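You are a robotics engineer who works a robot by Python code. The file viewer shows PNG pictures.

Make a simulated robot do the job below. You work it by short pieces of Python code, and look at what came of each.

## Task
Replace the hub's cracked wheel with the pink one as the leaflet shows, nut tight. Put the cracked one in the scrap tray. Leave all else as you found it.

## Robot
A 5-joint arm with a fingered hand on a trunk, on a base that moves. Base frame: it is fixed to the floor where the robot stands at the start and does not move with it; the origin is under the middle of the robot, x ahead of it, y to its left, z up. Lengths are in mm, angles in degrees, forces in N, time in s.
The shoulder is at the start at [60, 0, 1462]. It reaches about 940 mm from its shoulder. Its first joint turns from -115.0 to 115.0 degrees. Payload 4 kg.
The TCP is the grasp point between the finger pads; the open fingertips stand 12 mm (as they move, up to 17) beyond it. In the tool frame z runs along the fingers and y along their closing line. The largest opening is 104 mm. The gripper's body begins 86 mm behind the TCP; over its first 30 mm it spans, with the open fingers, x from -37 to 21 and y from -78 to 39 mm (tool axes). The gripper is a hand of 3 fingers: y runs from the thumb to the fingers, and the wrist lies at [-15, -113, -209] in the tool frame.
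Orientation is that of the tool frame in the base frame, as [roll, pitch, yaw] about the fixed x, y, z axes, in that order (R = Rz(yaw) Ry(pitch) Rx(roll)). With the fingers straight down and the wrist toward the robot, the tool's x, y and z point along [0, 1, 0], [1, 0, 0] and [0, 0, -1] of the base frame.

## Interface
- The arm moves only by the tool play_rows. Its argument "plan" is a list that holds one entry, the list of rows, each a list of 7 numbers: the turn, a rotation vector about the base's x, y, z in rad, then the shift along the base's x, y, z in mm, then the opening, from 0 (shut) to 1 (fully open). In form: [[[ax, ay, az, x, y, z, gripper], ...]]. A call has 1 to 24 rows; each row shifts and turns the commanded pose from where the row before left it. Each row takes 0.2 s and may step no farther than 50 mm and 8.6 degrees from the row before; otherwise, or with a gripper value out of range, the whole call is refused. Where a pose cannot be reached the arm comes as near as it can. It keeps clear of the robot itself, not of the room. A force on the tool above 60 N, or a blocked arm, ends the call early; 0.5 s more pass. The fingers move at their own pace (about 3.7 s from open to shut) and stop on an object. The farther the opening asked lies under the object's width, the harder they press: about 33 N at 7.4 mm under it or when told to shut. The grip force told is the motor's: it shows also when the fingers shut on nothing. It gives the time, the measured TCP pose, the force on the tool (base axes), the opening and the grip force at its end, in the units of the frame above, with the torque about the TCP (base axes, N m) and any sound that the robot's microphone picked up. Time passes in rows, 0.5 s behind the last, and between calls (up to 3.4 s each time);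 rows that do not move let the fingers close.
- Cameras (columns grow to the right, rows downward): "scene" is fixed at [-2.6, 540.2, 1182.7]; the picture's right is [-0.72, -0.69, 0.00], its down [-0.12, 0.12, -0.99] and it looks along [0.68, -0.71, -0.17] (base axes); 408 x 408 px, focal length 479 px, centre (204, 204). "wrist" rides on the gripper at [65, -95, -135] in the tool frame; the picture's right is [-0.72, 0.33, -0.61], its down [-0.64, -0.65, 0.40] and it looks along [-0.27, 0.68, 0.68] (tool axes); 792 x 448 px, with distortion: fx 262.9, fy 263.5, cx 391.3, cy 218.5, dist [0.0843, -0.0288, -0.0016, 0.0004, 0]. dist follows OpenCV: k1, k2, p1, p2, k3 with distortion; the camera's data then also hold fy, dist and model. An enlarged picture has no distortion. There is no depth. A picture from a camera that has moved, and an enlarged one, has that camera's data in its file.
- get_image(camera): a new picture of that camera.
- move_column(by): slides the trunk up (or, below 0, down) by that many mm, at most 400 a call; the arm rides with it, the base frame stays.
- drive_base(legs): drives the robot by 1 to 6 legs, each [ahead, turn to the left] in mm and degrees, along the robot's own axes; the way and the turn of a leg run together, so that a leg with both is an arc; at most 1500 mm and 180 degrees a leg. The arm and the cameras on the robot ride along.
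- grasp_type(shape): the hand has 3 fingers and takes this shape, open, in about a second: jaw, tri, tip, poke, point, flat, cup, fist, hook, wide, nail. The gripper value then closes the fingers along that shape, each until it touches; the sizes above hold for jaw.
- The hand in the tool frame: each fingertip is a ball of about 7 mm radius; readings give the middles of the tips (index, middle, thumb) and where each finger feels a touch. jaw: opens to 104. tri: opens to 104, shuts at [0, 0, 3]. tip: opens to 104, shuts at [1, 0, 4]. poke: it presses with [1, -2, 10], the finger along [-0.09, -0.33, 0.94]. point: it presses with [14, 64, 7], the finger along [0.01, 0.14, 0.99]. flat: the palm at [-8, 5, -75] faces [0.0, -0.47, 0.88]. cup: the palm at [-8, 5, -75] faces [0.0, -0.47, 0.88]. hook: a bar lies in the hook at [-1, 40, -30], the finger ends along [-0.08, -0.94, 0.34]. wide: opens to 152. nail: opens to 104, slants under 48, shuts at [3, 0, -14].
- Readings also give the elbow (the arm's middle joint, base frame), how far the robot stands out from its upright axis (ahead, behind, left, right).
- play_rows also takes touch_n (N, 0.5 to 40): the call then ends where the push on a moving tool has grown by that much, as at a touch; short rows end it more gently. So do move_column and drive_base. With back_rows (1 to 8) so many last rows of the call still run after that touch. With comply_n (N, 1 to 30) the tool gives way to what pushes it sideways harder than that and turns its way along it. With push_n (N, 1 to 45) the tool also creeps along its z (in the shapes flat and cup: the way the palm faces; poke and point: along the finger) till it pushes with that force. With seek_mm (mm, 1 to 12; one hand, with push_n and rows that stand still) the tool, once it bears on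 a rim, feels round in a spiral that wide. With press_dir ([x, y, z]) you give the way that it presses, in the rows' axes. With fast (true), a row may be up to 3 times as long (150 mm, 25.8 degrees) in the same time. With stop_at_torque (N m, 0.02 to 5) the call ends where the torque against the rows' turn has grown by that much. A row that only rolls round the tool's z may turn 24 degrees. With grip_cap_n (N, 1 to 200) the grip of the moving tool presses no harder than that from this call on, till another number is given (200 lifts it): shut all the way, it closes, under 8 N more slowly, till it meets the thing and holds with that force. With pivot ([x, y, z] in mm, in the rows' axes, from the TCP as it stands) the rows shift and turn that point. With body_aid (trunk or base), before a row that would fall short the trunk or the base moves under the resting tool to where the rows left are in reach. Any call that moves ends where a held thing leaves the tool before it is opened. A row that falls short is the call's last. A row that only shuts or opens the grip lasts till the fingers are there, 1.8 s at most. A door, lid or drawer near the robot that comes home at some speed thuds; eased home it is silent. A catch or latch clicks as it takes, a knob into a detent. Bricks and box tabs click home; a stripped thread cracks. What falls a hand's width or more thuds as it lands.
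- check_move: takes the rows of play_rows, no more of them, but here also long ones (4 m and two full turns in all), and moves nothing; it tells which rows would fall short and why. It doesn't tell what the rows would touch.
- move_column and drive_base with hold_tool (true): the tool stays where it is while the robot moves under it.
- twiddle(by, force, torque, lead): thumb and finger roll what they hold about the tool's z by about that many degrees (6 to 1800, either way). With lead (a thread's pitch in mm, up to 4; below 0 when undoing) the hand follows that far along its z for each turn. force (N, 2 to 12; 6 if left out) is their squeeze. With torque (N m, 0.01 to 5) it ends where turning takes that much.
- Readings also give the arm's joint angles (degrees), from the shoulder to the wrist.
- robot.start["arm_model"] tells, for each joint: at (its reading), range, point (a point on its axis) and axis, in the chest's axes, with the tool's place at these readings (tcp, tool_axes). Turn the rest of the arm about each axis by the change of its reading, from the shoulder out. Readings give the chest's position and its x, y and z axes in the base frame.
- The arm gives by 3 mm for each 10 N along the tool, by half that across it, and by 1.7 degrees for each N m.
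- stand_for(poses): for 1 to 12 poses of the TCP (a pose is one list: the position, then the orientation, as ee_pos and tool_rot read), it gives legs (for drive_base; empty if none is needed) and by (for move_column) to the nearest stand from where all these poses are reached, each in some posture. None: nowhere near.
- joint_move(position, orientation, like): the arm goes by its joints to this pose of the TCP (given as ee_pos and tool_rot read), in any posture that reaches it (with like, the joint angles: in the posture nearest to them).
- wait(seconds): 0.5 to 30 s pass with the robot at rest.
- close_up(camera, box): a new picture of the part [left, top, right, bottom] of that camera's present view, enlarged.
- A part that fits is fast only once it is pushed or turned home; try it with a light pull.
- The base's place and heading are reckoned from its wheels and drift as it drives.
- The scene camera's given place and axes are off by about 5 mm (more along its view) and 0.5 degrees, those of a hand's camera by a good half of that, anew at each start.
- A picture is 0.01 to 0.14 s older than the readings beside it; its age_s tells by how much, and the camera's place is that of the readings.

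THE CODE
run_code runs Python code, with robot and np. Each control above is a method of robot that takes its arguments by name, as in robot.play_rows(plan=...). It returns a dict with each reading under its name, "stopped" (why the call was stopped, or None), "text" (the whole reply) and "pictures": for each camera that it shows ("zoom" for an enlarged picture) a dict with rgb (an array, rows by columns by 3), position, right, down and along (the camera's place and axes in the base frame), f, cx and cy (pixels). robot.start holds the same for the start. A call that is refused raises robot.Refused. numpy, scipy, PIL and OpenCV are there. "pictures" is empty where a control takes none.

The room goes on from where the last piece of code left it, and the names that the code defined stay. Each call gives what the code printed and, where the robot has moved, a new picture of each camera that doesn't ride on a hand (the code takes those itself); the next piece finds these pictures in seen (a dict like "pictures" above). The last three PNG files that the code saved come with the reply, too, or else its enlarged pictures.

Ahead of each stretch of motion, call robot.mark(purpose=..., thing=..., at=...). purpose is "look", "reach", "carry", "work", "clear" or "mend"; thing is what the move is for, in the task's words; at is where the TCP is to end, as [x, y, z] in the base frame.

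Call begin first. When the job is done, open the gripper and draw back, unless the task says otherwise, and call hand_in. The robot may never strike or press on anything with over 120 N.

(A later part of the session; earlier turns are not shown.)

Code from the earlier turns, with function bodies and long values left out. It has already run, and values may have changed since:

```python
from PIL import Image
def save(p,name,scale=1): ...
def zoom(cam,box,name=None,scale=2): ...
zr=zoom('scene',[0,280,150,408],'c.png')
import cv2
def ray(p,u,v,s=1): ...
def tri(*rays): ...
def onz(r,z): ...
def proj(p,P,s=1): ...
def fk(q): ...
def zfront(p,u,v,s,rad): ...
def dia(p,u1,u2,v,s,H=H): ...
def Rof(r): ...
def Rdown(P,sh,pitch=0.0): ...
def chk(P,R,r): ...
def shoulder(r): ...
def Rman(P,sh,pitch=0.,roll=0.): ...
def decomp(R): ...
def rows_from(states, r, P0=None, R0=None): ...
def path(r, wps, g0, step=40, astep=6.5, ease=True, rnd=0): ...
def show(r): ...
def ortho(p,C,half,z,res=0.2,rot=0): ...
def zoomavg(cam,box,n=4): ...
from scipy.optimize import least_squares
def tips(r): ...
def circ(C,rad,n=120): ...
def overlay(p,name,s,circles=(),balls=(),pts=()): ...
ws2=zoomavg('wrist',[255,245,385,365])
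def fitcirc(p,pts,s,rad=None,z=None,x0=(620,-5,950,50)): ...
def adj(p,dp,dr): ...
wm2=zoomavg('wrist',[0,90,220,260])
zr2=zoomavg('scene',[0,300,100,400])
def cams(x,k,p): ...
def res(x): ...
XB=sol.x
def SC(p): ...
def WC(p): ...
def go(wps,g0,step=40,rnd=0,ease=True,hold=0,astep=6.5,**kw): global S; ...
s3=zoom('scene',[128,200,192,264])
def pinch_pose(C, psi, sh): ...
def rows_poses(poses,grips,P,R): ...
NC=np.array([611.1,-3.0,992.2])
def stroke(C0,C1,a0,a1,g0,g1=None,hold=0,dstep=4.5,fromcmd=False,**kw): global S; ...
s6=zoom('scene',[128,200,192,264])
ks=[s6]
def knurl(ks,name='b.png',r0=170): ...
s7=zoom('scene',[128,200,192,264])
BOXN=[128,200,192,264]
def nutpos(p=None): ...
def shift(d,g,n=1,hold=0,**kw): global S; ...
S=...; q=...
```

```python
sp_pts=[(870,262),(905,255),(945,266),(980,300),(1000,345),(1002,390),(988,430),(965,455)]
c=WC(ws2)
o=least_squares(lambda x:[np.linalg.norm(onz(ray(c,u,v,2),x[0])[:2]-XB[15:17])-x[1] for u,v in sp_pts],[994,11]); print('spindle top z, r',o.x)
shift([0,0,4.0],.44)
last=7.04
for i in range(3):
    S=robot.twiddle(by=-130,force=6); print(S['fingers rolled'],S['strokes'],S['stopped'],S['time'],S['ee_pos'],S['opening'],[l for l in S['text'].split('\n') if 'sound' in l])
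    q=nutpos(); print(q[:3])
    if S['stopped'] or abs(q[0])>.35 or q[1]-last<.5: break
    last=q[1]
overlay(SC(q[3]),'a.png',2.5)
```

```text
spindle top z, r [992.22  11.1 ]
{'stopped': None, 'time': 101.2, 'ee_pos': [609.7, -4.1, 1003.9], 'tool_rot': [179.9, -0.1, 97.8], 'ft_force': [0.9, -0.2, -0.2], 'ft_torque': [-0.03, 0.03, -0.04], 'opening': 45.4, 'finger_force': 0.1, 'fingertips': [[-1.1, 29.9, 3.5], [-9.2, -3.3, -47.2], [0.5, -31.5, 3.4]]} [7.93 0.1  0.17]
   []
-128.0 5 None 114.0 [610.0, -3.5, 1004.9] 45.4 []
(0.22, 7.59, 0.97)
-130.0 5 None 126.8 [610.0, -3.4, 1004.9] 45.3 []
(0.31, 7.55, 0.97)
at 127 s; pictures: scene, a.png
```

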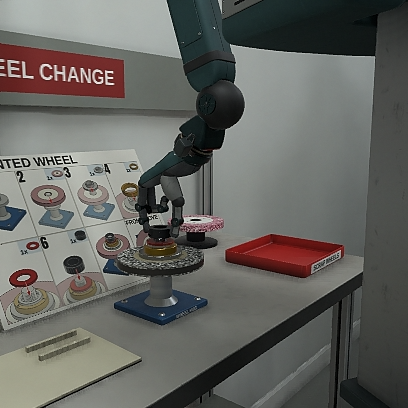

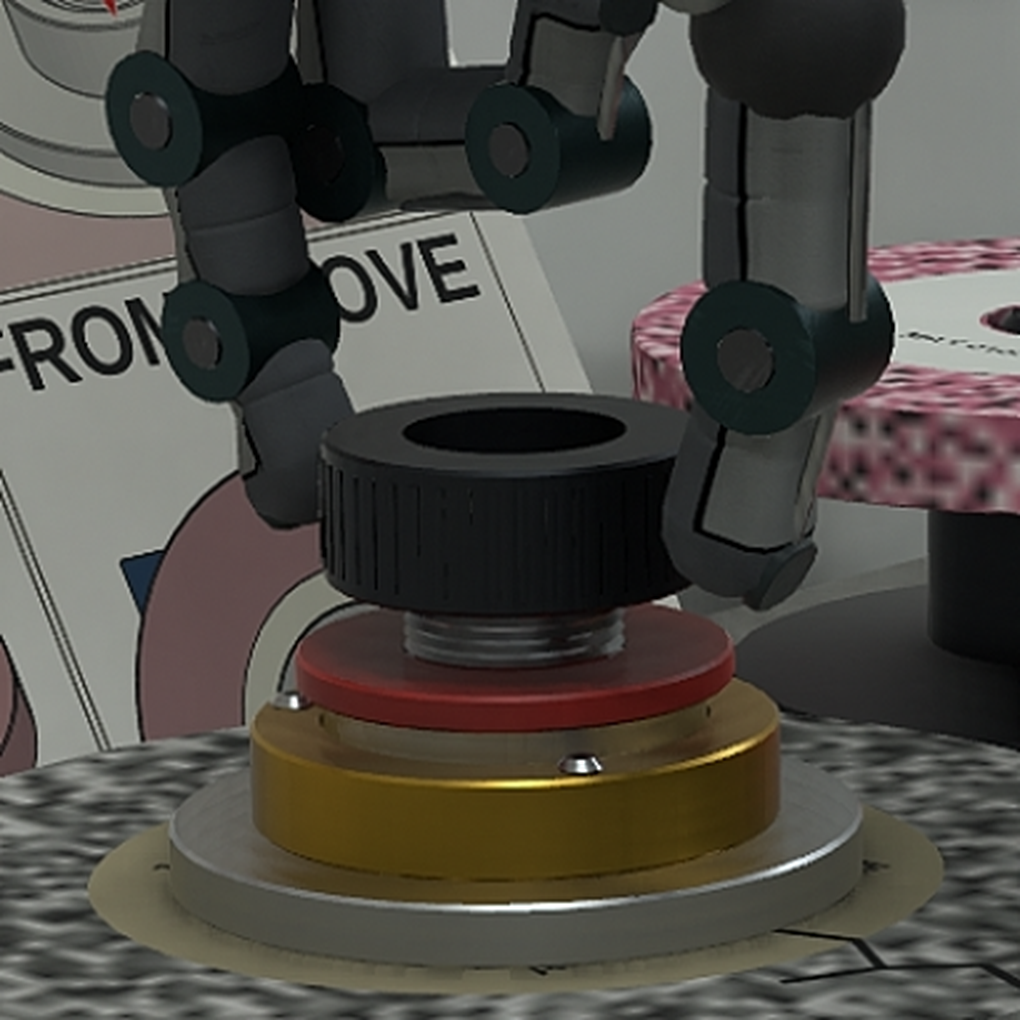

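```python
print('mat',[onz(ray(SC(zr),u,v,2),866.3) for u,v in((770,541),(436,378),(195,812))],onz(ray(WC(wm2),1150,601,2),866.3))
print('rail foot',tri(ray(WC(wm2),712,704,2),ray(SC(zr2),922,428,2.5)),tri(ray(WC(wm2),1150,601,2),ray(SC(zr2),817,279,2.5)))
robot.mark(purpose='carry',thing='nut',at=[515,182,881])
shift([0,0,0],0,n=1,hold=1,grip_cap_n=12)
NUT_GRIP=np.array(S['ee_pos']); wn0=zoomavg('wrist',[270,180,450,340]); SN0=S; print(nutpos()[:3])
shift([0,0,8],0,n=2,touch_n=5)
q=nutpos(); print(q[:3]); overlay(SC(q[3]),'a.png',2.5)
```

```text
mat [array([480.74, 148.82, 866.3 ]), array([628.63, 152.71, 866.3 ]), array([476.  , 306.24, 866.3 ])] [629.89 151.88 866.3 ]
rail foot (array([572.38, 170.83, 866.7 ]), [0.1, 0.1]) (array([630.  , 151.97, 865.9 ]), [0.0, 0.0])
{'stopped': None, 'time': 128.1, 'ee_pos': [610.1, -3.3, 1004.5], 'tool_rot': [180.0, -0.2, 97.8], 'ft_force': [-0.1, 0.3, 1.3], 'ft_torque': [0.02, 0.0, -0.01], 'opening': 35.6, 'finger_force': 12.0, 'fingertips': [[-0.1, 24.6, 4.1], [-9.2, -4.0, -53.3], [0.5, -25.9, 2.4]]} [8.07 0.   0.33]
   ['mean force: [0.38, -0.14, 0.03]', 'touch: [[1.1, 20.4, 4.7], -, [0.3, -21.2, 2.5]]']
(0.3, 7.56, 0.95)
{'stopped': None, 'time': 128.8, 'ee_pos': [610.9, -3.5, 1011.8], 'tool_rot': [179.9, -0.1, 97.8], 'ft_force': [-0.1, -0.6, -0.8], 'ft_torque': [-0.02, 0.01, 0.0], 'opening': 35.2, 'finger_force': 12.4, 'fingertips': [[-0.1, 24.6, 4.1], [-9.1, -3.3, -57.8], [0.5, -25.9, 2.4]]} [7.93 0.1  0.17]
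   ['touch: [[1.6, 19.9, 4.1], -, [-1.6, -21.3, 3.2]]']
(0.04, 14.19, 0.92)
at 129 s; pictures: scene, a.png
```

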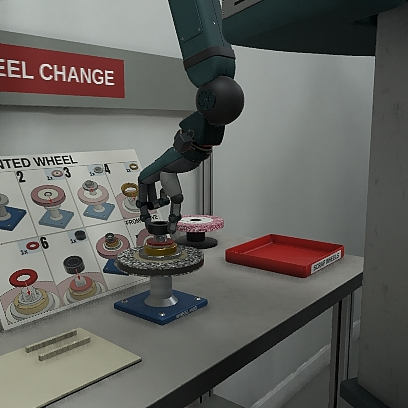

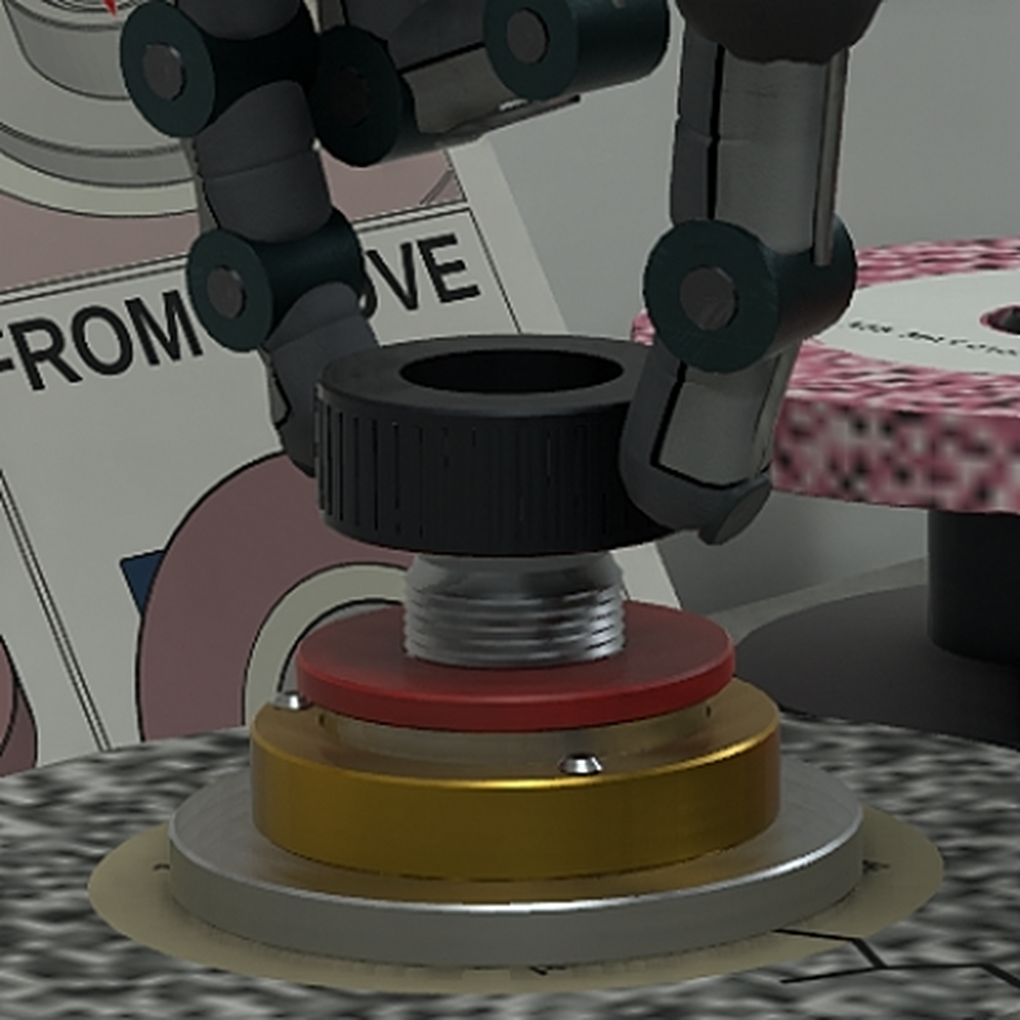

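```python
robot.mark(purpose='carry',thing='nut',at=[512,228,880])
wps=[(608,2,1024,0,0),(562,115,1012,0,0),(512,228,935,0,0),(512,228,887,0,0)]
rows=rows_from(path(S,wps,0,rnd=2),S); c=robot.check_move(plan=[rows])['text']; print(len(rows),c)
if c.startswith('every'):
    go(wps,0,rnd=2)
    shift([0,0,878.5-S['ee_pos'][2]],0,n=4,touch_n=2.5)
sm=zoomavg('scene',[10,300,118,408],2); overlay(SC(sm),'a.png',2.5)
wm=zoomavg('wrist',[230,160,490,380],2); overlay(WC(wm),'b.png',1.5)
```

```text
10 every row is in reach
fingertips at the last pose, as now bent (base frame): [[528.0, 246.0, 883.0], [517.0, 220.0, 945.0], [494.0, 209.0, 884.0]]
{'stopped': None, 'time': 131.3, 'ee_pos': [512.2, 228.2, 886.9], 'tool_rot': [-180.0, 0.1, 136.7], 'ft_force': [-0.1, 0.2, -0.6], 'ft_torque': [0.04, -0.04, -0.01], 'opening': 34.9, 'finger_force': 11.6, 'fingertips': [[-0.1, 24.6, 4.1], [-9.1, -3.3, -57.8], [0.5, -25.9, 2.4]]} [46.57  0.   -0.17]
{'stopped': None, 'time': 132.4, 'ee_pos': [512.7, 229.1, 880.4], 'tool_rot': [179.9, 0.1, 136.7], 'ft_force': [1.3, -0.5, 0.3], 'ft_torque': [0.01, 0.0, 0.02], 'opening': 35.5, 'finger_force': 11.6, 'fingertips': [[-0.1, 24.6, 4.1], [-9.1, -3.3, -57.8], [0.9, -26.5, 2.7]]} [46.57  0.1  -0.17]
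   ['touch: [[1.3, 19.7, 4.4], -, [-0.5, -20.9, 2.6]]']
at 132 s; pictures: scene, a.png, b.png
```

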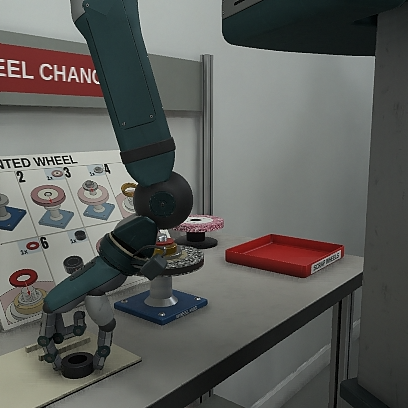

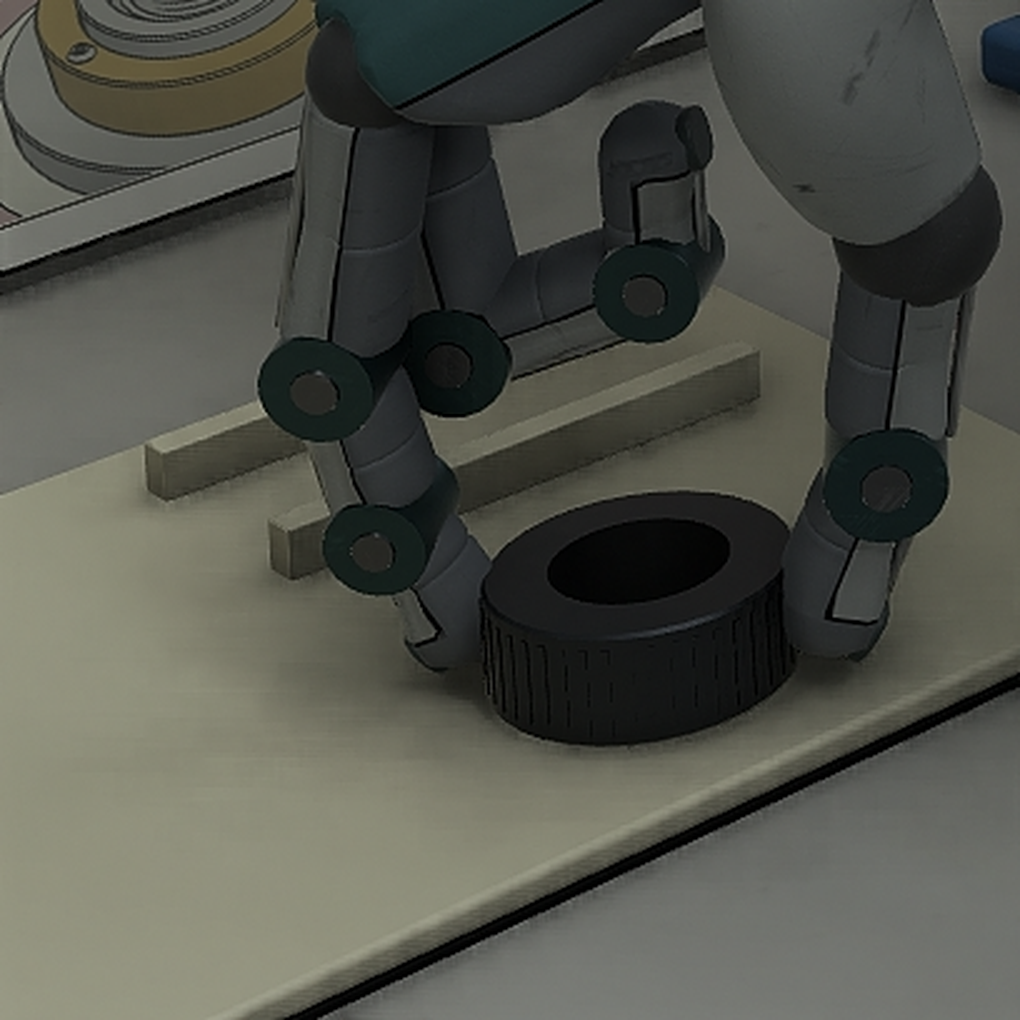

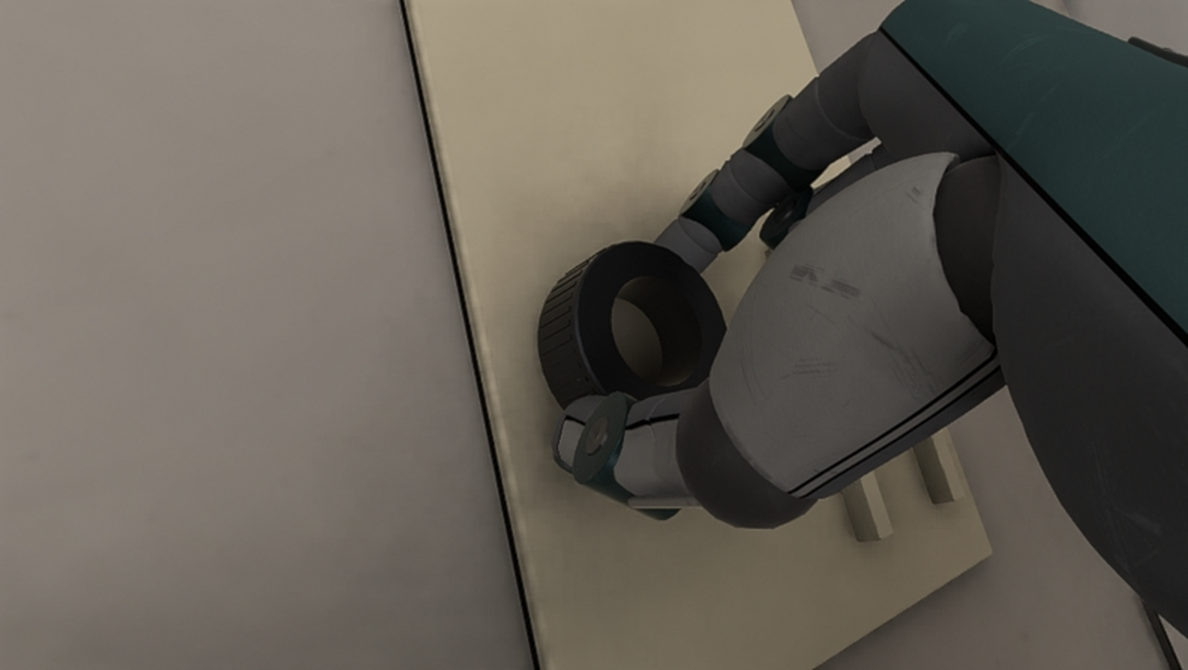

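```python
Pn=tri(ray(SC(sm),638,561,2.5),ray(WC(wm),657,329,1.5)); print(Pn)
if Pn[0][2]<884.2:
    robot.mark(purpose='clear',thing='nut',at=[515,222,935])
    shift([0,0,0],.55,n=1)
    go([(513,228,905,0,.7),(530,190,965,0,.9)],.55,rnd=1)
    sm2=zoomavg('scene',[10,300,118,408],2); overlay(SC(sm2),'a.png',2.5)
    s8=zoomavg('scene',BOXN,2); overlay(SC(s8),'b.png',2.5)
```

```text
(array([511.53, 229.12, 882.67]), [0.2, 0.2])
{'stopped': None, 'time': 133.6, 'ee_pos': [512.5, 228.9, 880.3], 'tool_rot': [179.9, 0.1, 136.7], 'ft_force': [0.1, 0.7, -0.7], 'ft_torque': [0.03, 0.0, -0.03], 'opening': 57.9, 'finger_force': 0.0, 'fingertips': [[-0.1, 36.9, 3.8], [-9.5, -4.4, -49.0], [0.9, -36.6, 3.3]]} [46.57  0.1  -0.17]
   ['mean force: [0.1, -0.14, -0.23]']
{'stopped': None, 'time': 135.1, 'ee_pos': [529.0, 190.4, 963.6], 'tool_rot': [-179.9, 0.1, 130.8], 'ft_force': [0.6, 0.8, 0.4], 'ft_torque': [-0.02, 0.02, -0.01], 'opening': 95.5, 'finger_force': 0.1, 'fingertips': [[-0.2, 52.0, 4.2], [-9.0, -3.4, -47.0], [0.4, -55.0, 3.4]]} [40.67 -0.1  -0.17]
at 135 s; pictures: scene, a.png, b.png
```

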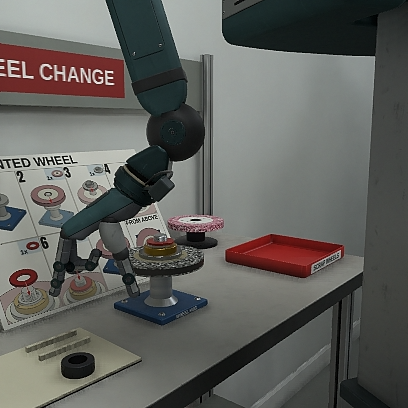

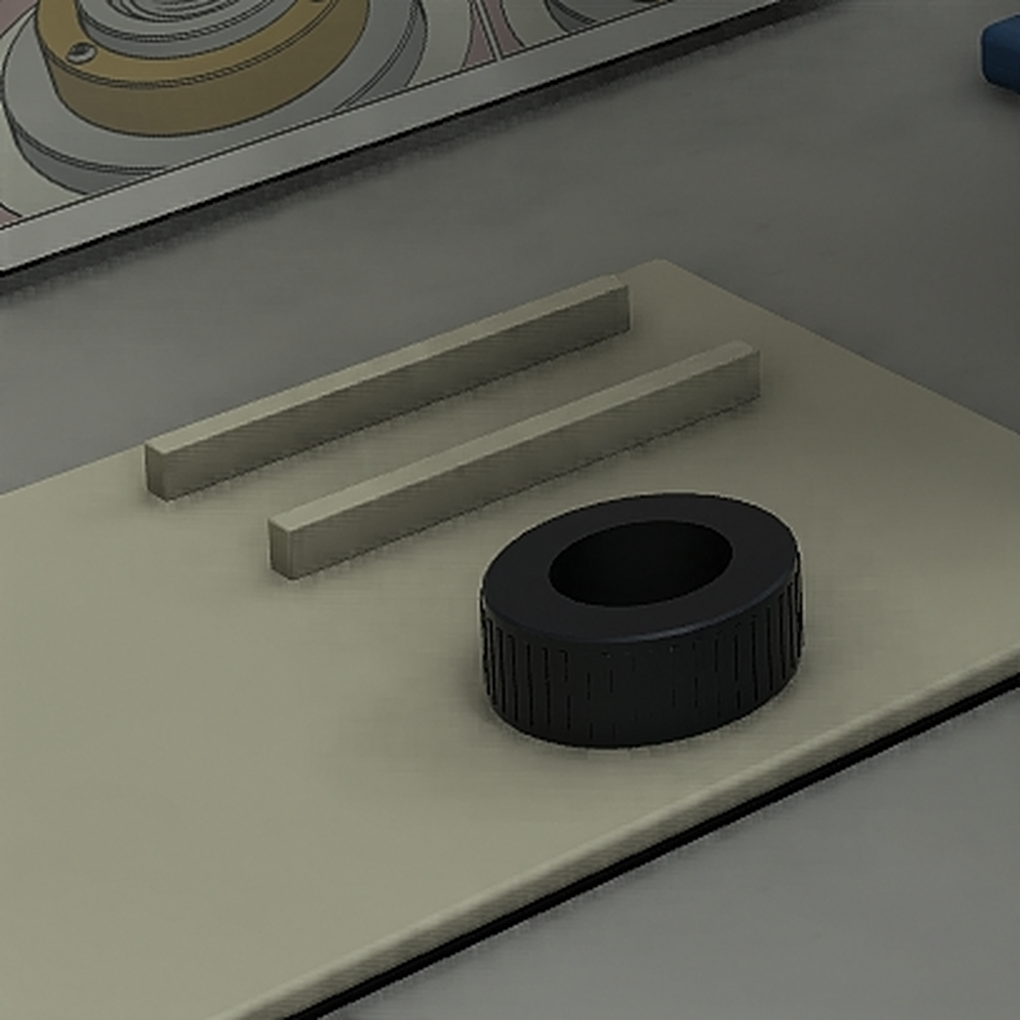

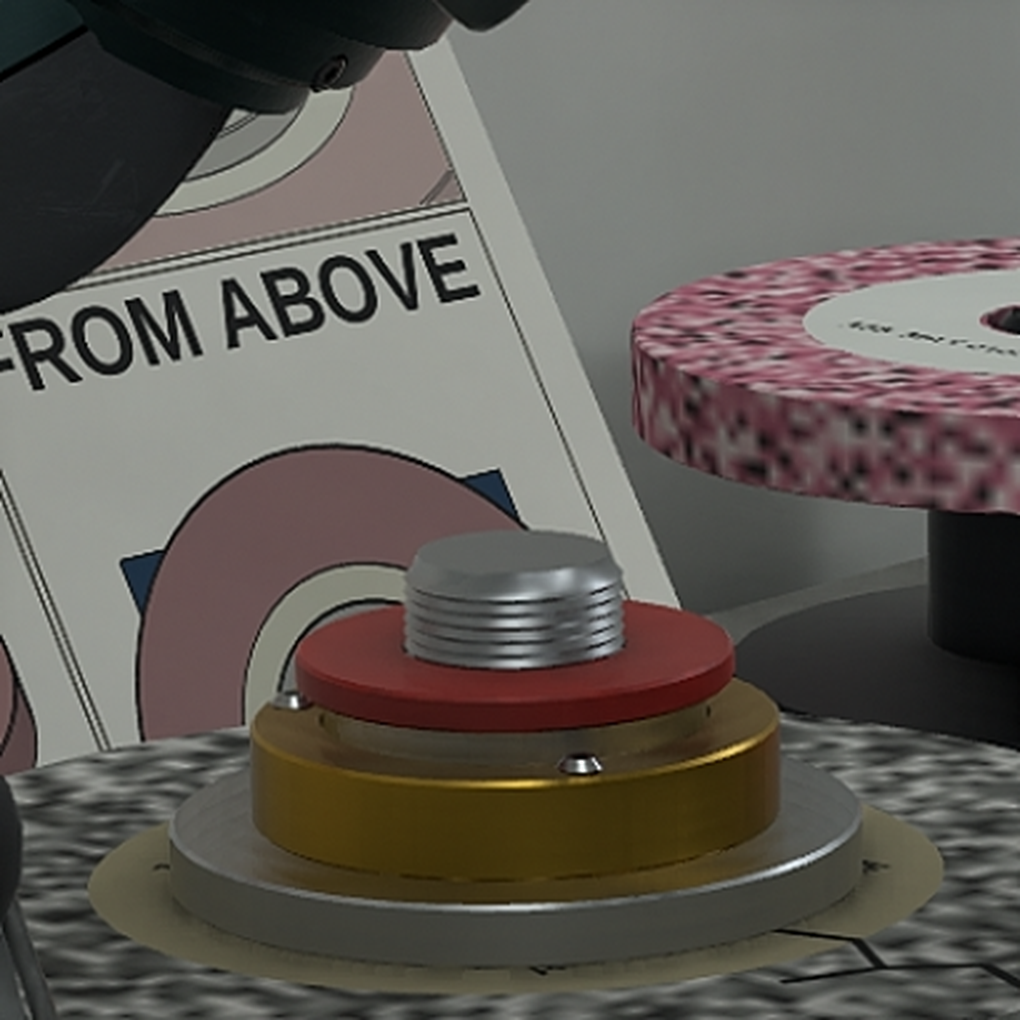

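```python
NUT_MAT=onz(ray(SC(sm2),641,563,2.5),882.4); print(NUT_MAT)
HUB=np.array([611.0,-2.9])
robot.mark(purpose='reach',thing='flange with brass ring and red washer',at=[611,-2,968])
S=robot.grasp_type(shape='jaw'); show(S)
go([(575,105,1008,0,.92),(610.8,-1.8,1008,0,.88),(610.8,-1.8,973,0,.88)],1,rnd=2,step=32,hold=1)
print(tips(S))
BOXH=[120,212,200,292]
s9=zoomavg('scene',BOXH,2); overlay(SC(s9),'a.png',2.5,balls=tips(S))
w9=zoomavg('wrist',[250,160,470,360],2); overlay(WC(w9),'b.png',1.7,balls=tips(S),circles=[((*HUB,963),38),((*HUB,955.9),76)])
```

```text
[511.52 228.84 882.4 ]
{'stopped': None, 'time': 136.0, 'ee_pos': [529.2, 190.3, 963.4], 'tool_rot': [-179.9, 0.1, 130.8], 'ft_force': [-0.2, -0.2, 0.4], 'ft_torque': [0.04, 0.02, -0.02], 'opening': 98.8, 'finger_force': 0.0, 'fingertips': [[6.1, 57.8, 3.0], [-11.5, 53.2, 4.3], [0.1, -59.0, 2.6]]} [40.67 -0.1  -0.17]
{'stopped': None, 'time': 138.4, 'ee_pos': [611.9, -3.6, 972.0], 'tool_rot': [-180.0, -0.2, 97.9], 'ft_force': [0.1, -0.4, 0.2], 'ft_torque': [0.02, 0.03, -0.05], 'opening': 95.6, 'finger_force': 0.1, 'fingertips': [[6.6, 51.4, 5.1], [-11.5, 53.2, 4.3], [0.3, -52.8, 3.4]]} [8.17 0.   0.33]
[[661.9   10.02 966.92]
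 [666.17  -7.66 967.66]
 [559.56 -10.55 968.6 ]]
at 138 s; pictures: scene, a.png, b.png
```

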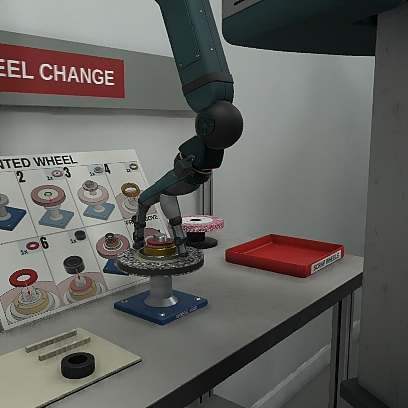

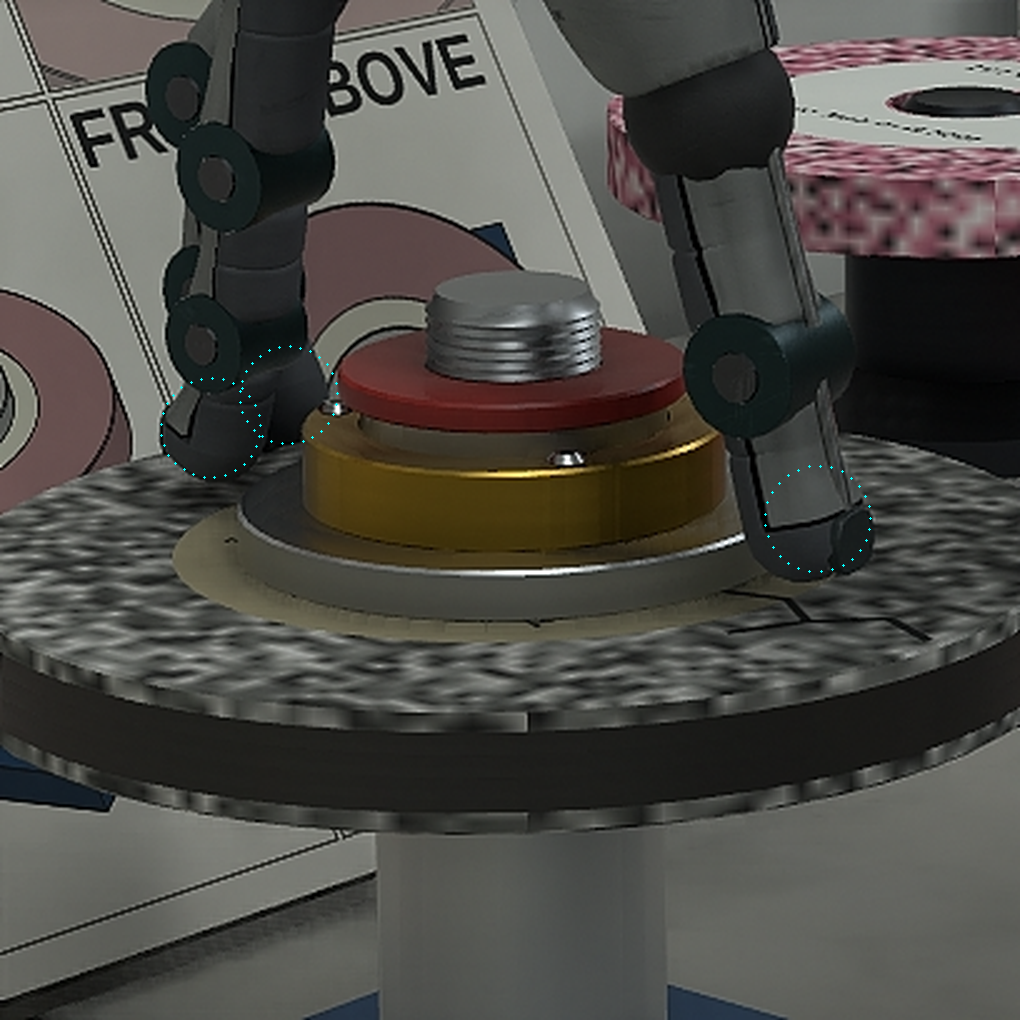

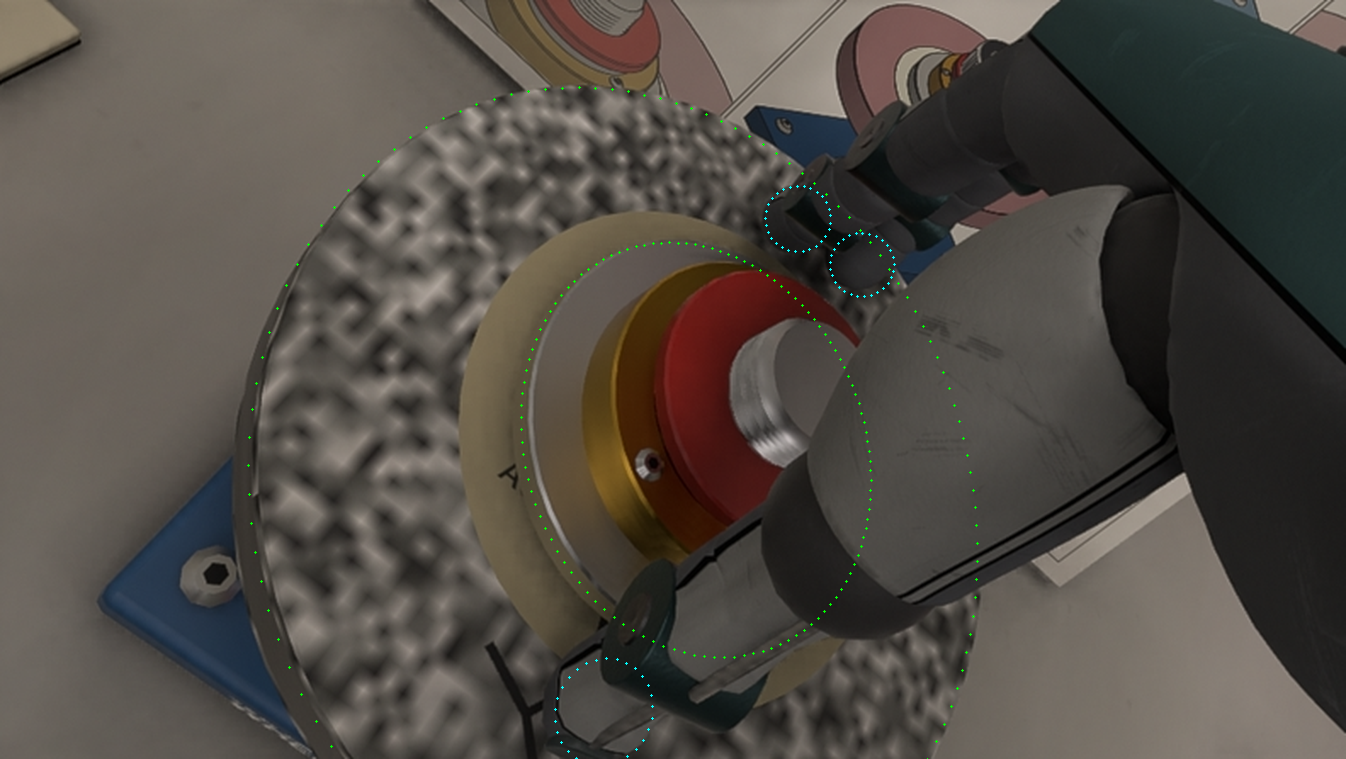

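```python
shift([-.5,.9,-5],.80,n=3,touch_n=2.5)
shift([0,0,0],0,n=1,hold=2,grip_cap_n=16)
print(tips(S))
s10=zoomavg('scene',BOXH,2); overlay(SC(s10),'a.png',2.5,balls=tips(S))
w10=zoomavg('wrist',[250,160,470,360],2); overlay(WC(w10),'b.png',1.7,balls=tips(S),circles=[((*HUB,963),38),((*HUB,955.9),76)]); SF0=S
```

```text
{'stopped': "stopped in row 3: the force on the tool changed by as much as was asked; the commanded pose now lies on the row's line, as far along as the tool got", 'time': 139.9, 'ee_pos': [608.3, -2.8, 968.5], 'tool_rot': [-179.9, -0.2, 98.0], 'ft_force': [-3.8, -0.2, 1.6], 'ft_torque': [0.02, -0.06, 0.05], 'opening': 84.0, 'finger_force': 12.1, 'fingertips': [[5.5, 46.3, 6.0], [-11.2, 44.2, 3.9], [-0.6, -41.3, 3.6]]} [ 8.27 -0.1   0.33]
   ['touch: [[4.9, 43.8, 10.5], [-10.4, 38.9, 7.2], [0.1, -36.4, 5.4]]', "stopped in row 3: the force on the tool changed by as much as was asked; the commanded pose now lies on the row's line, as far along as the tool got"]
{'stopped': None, 'time': 141.2, 'ee_pos': [608.7, -2.7, 968.7], 'tool_rot': [-180.0, -0.2, 98.0], 'ft_force': [-2.8, -0.4, 3.0], 'ft_torque': [0.02, 0.0, 0.03], 'opening': 73.3, 'finger_force': 15.6, 'fingertips': [[6.1, 44.0, 6.8], [-11.9, 41.7, 4.5], [1.9, -39.6, 2.9]]} [8.27 0.   0.33]
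   ['mean force: [-3.32, -0.49, 1.79]', 'touch: [[5.0, 41.3, 8.9], [-11.1, 38.3, 4.3], [0.2, -35.9, 6.1]]']
[[651.42   9.49 961.92]
 [651.65  -8.67 964.16]
 [569.22  -6.32 965.81]]
at 141 s; pictures: scene, a.png, b.png
```

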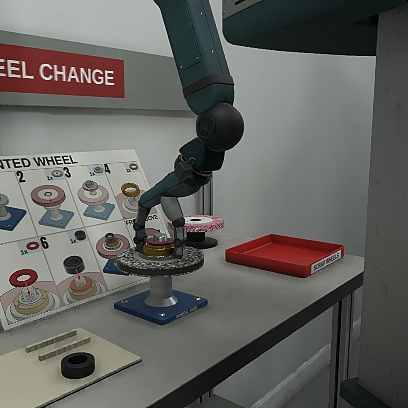

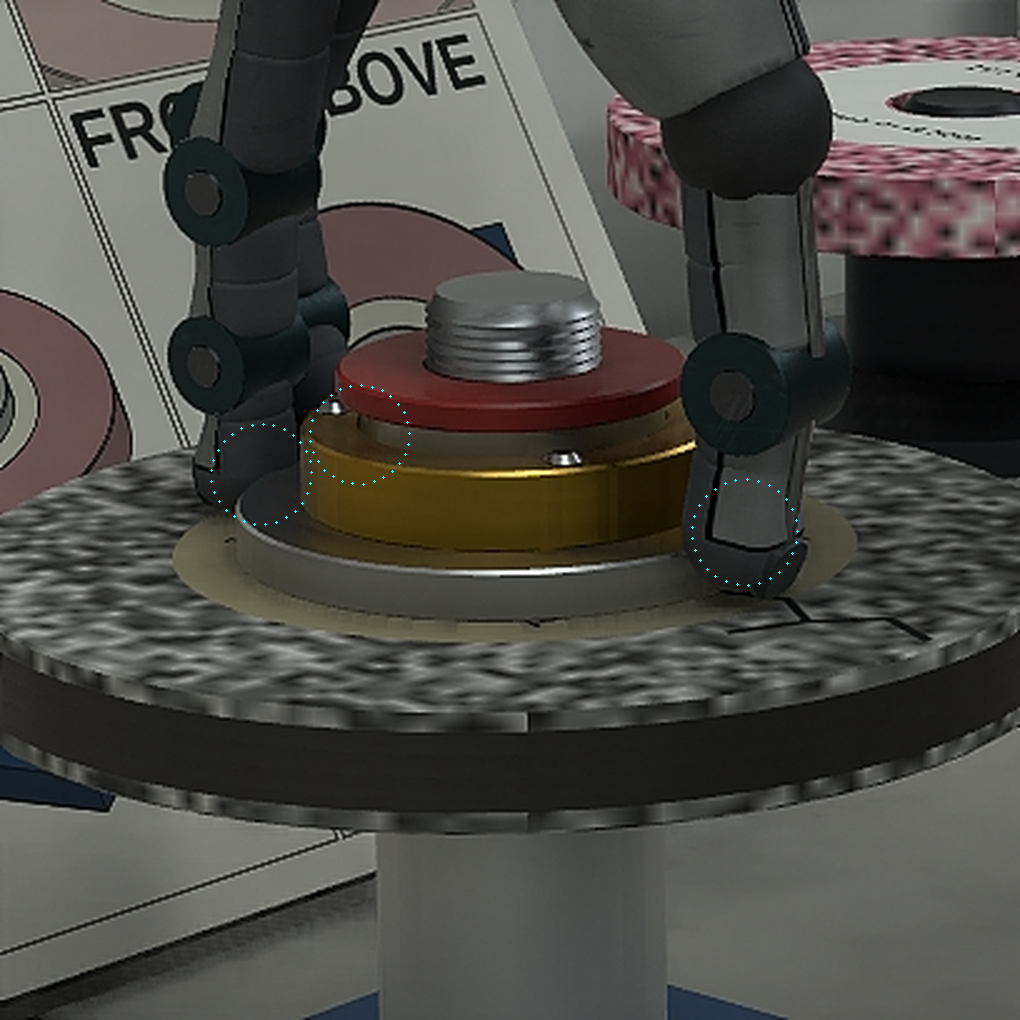

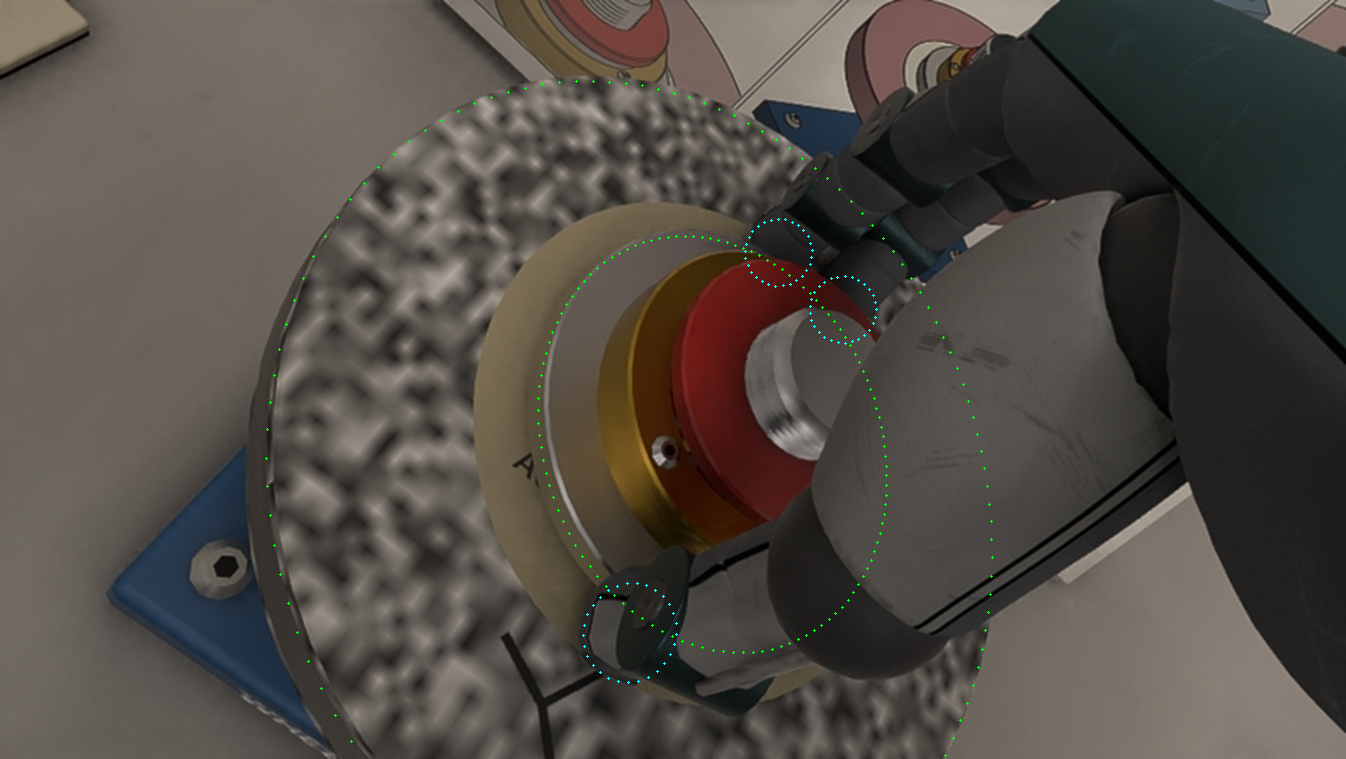

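```python
PITCH=0.0
def shift(d,g,n=1,hold=0,pitch=None,g1=None,**kw):
    global S,PITCH
    sh=shoulder(S); P=np.array(S['ee_pos'],float); d=np.array(d,float); p0=PITCH; p1=p0 if pitch is None else pitch
    ps=[(P+d*(i+1)/n,Rman(P+d*(i+1)/n,sh,p0+(p1-p0)*(i+1)/n)) for i in range(n)]
    rows=rows_poses(ps,[g]*n,P,Rman(P,sh,p0))+[[0,0,0,0,0,0,g if g1 is None else g1]]*hold
    S=robot.play_rows(plan=[rows],**kw); PITCH=p1; show(S); extras(); return S
def extras():
    print('  ',[l for l in S['text'].split('\n') if l.split(':')[0] not in ('time','ee_pos','tool_rot','ft_force','ft_torque','opening','finger_force','shape','fingertips','joint angles','elbow','trunk travel left (down, up)','robot x, y, heading','stands out','chest position','chest axes',"joints allow a turn about the tool's z of")])
shift([0,0,0],.86)
shift([1.2,.4,-2.4],.86,n=2,pitch=2.5)
shift([0,0,0],0,hold=2,grip_cap_n=18)
print(tips(S))
s10=zoomavg('scene',BOXH,2); overlay(SC(s10),'a.png',2.5,balls=tips(S))
w10=zoomavg('wrist',[250,160,470,360],2); overlay(WC(w10),'b.png',1.7,balls=tips(S),circles=[((*HUB,963),38),((*HUB,955.9),76)]); SF0=S
```

```text
{'stopped': None, 'time': 143.4, 'ee_pos': [608.5, -2.3, 969.0], 'tool_rot': [-179.9, -0.3, 98.0], 'ft_force': [-0.4, 0.0, -0.3], 'ft_torque': [-0.01, 0.03, 0.02], 'opening': 89.8, 'finger_force': 0.2, 'fingertips': [[6.7, 52.5, 4.2], [-11.0, 51.8, 4.2], [-0.4, -52.4, 2.8]]} [ 8.4 -0.1  0.5]
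   ['mean force: [0.89, 0.31, 4.3]']
{'stopped': None, 'time': 144.2, 'ee_pos': [611.7, -1.8, 968.6], 'tool_rot': [177.6, -0.1, 98.0], 'ft_force': [0.5, 0.1, 5.0], 'ft_torque': [-0.02, 0.29, 0.03], 'opening': 89.5, 'finger_force': 0.0, 'fingertips': [[6.7, 52.5, 4.2], [-11.0, 51.8, 4.2], [0.8, -54.6, 3.2]]} [8.12 2.4  0.16]
   ['touch: [-, -, [2.7, -59.4, 8.7]]']
{'stopped': None, 'time': 146.5, 'ee_pos': [611.4, -0.8, 970.9], 'tool_rot': [177.5, -0.1, 98.0], 'ft_force': [-1.3, 1.1, 8.7], 'ft_torque': [0.02, 0.12, 0.02], 'opening': 68.7, 'finger_force': 5.6, 'fingertips': [[5.7, 38.2, 3.8], [-11.4, 38.0, 3.3], [0.6, -44.6, 2.5]]} [8.12 2.5  0.16]
   ['mean force: [-1.11, -0.24, 7.01]', 'touch: [[4.2, 34.9, 8.3], [-10.6, 33.6, 7.8], [1.2, -44.8, 8.7]]']
[[648.56  10.18 968.78]
 [650.72  -6.78 969.24]
 [567.3   -6.38 966.46]]
at 147 s; pictures: scene, a.png, b.png
```

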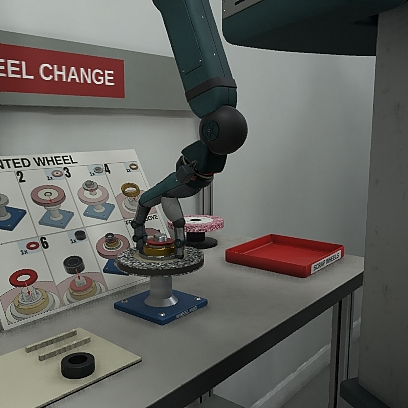

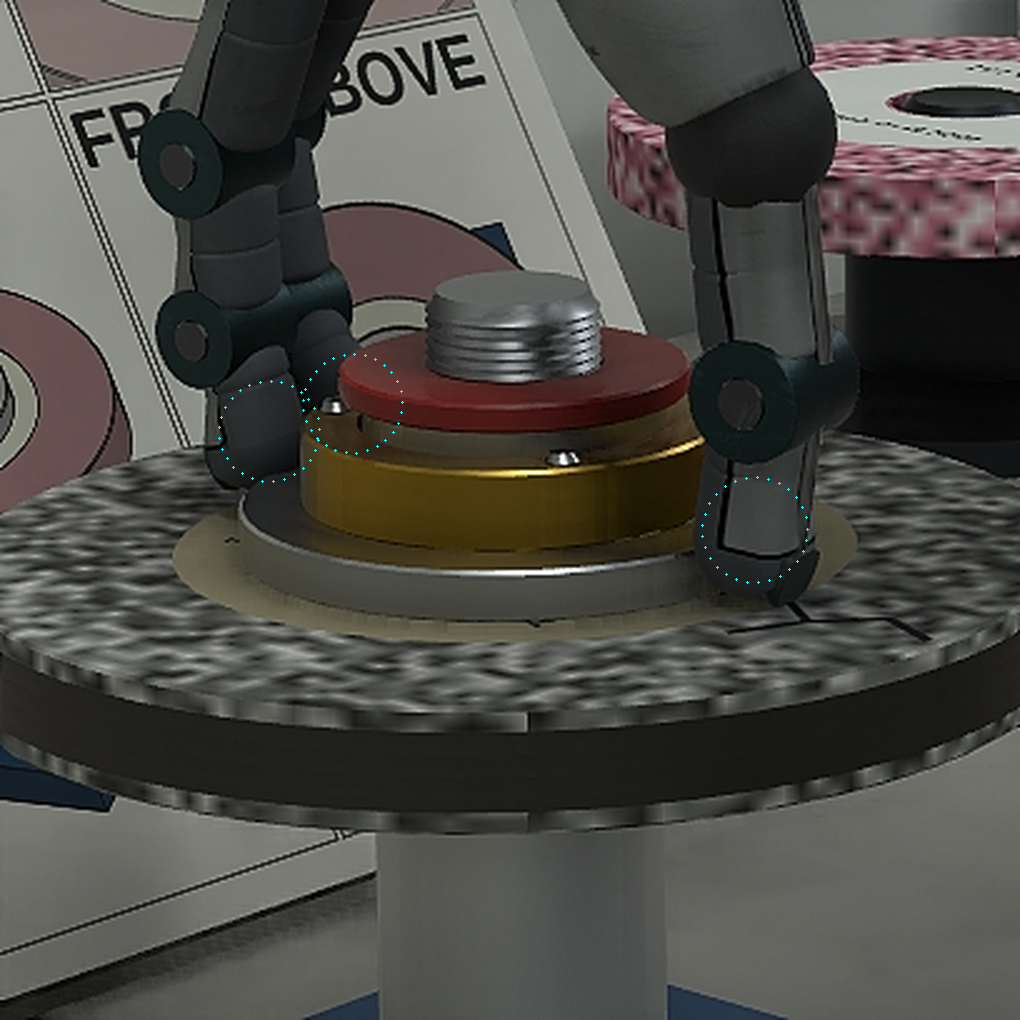

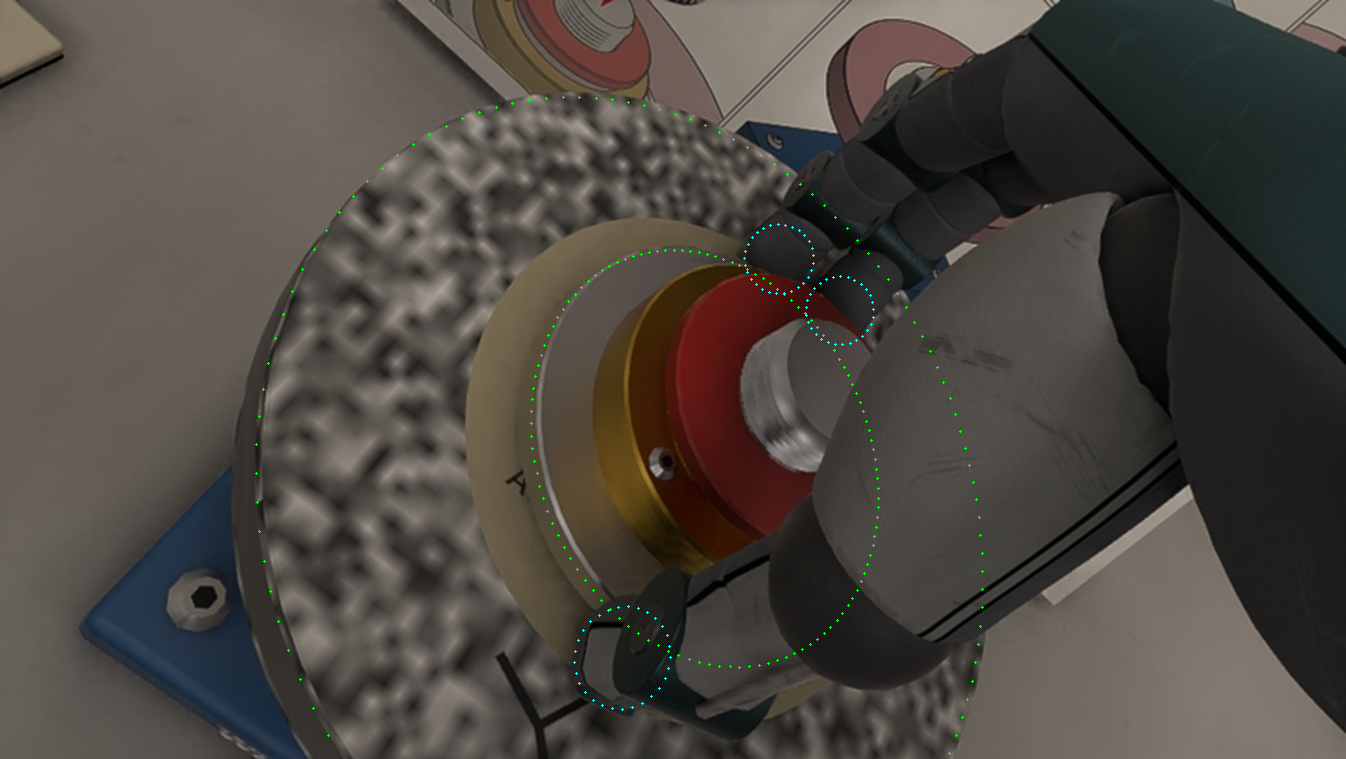

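```python
robot.mark(purpose='reach',thing='brass ring with red washer',at=[610,-2,974.5])
shift([-1.2,-1.0,4.2],.74,n=2,pitch=1.0,hold=1)
print(tips(S))
s10=zoomavg('scene',BOXH,2); overlay(SC(s10),'a.png',2.5,balls=tips(S))
w10=zoomavg('wrist',[250,160,470,360],2); overlay(WC(w10),'b.png',1.7,balls=tips(S),circles=[((*HUB,963),38),((*HUB,955.9),76)])
```

```text
{'stopped': None, 'time': 147.5, 'ee_pos': [612.2, -2.1, 969.9], 'tool_rot': [179.1, 0.0, 98.1], 'ft_force': [-0.1, 0.0, 0.1], 'ft_torque': [0.02, -0.01, 0.0], 'opening': 76.2, 'finger_force': 0.0, 'fingertips': [[5.8, 43.4, 3.9], [-10.6, 44.4, 2.6], [-1.1, -47.4, 3.4]]} [8.1 0.9 0. ]
   []
[[654.41   9.77 966.68]
 [657.69  -6.33 968.  ]
 [565.49  -9.86 965.76]]
at 148 s; pictures: scene, a.png, b.png
```

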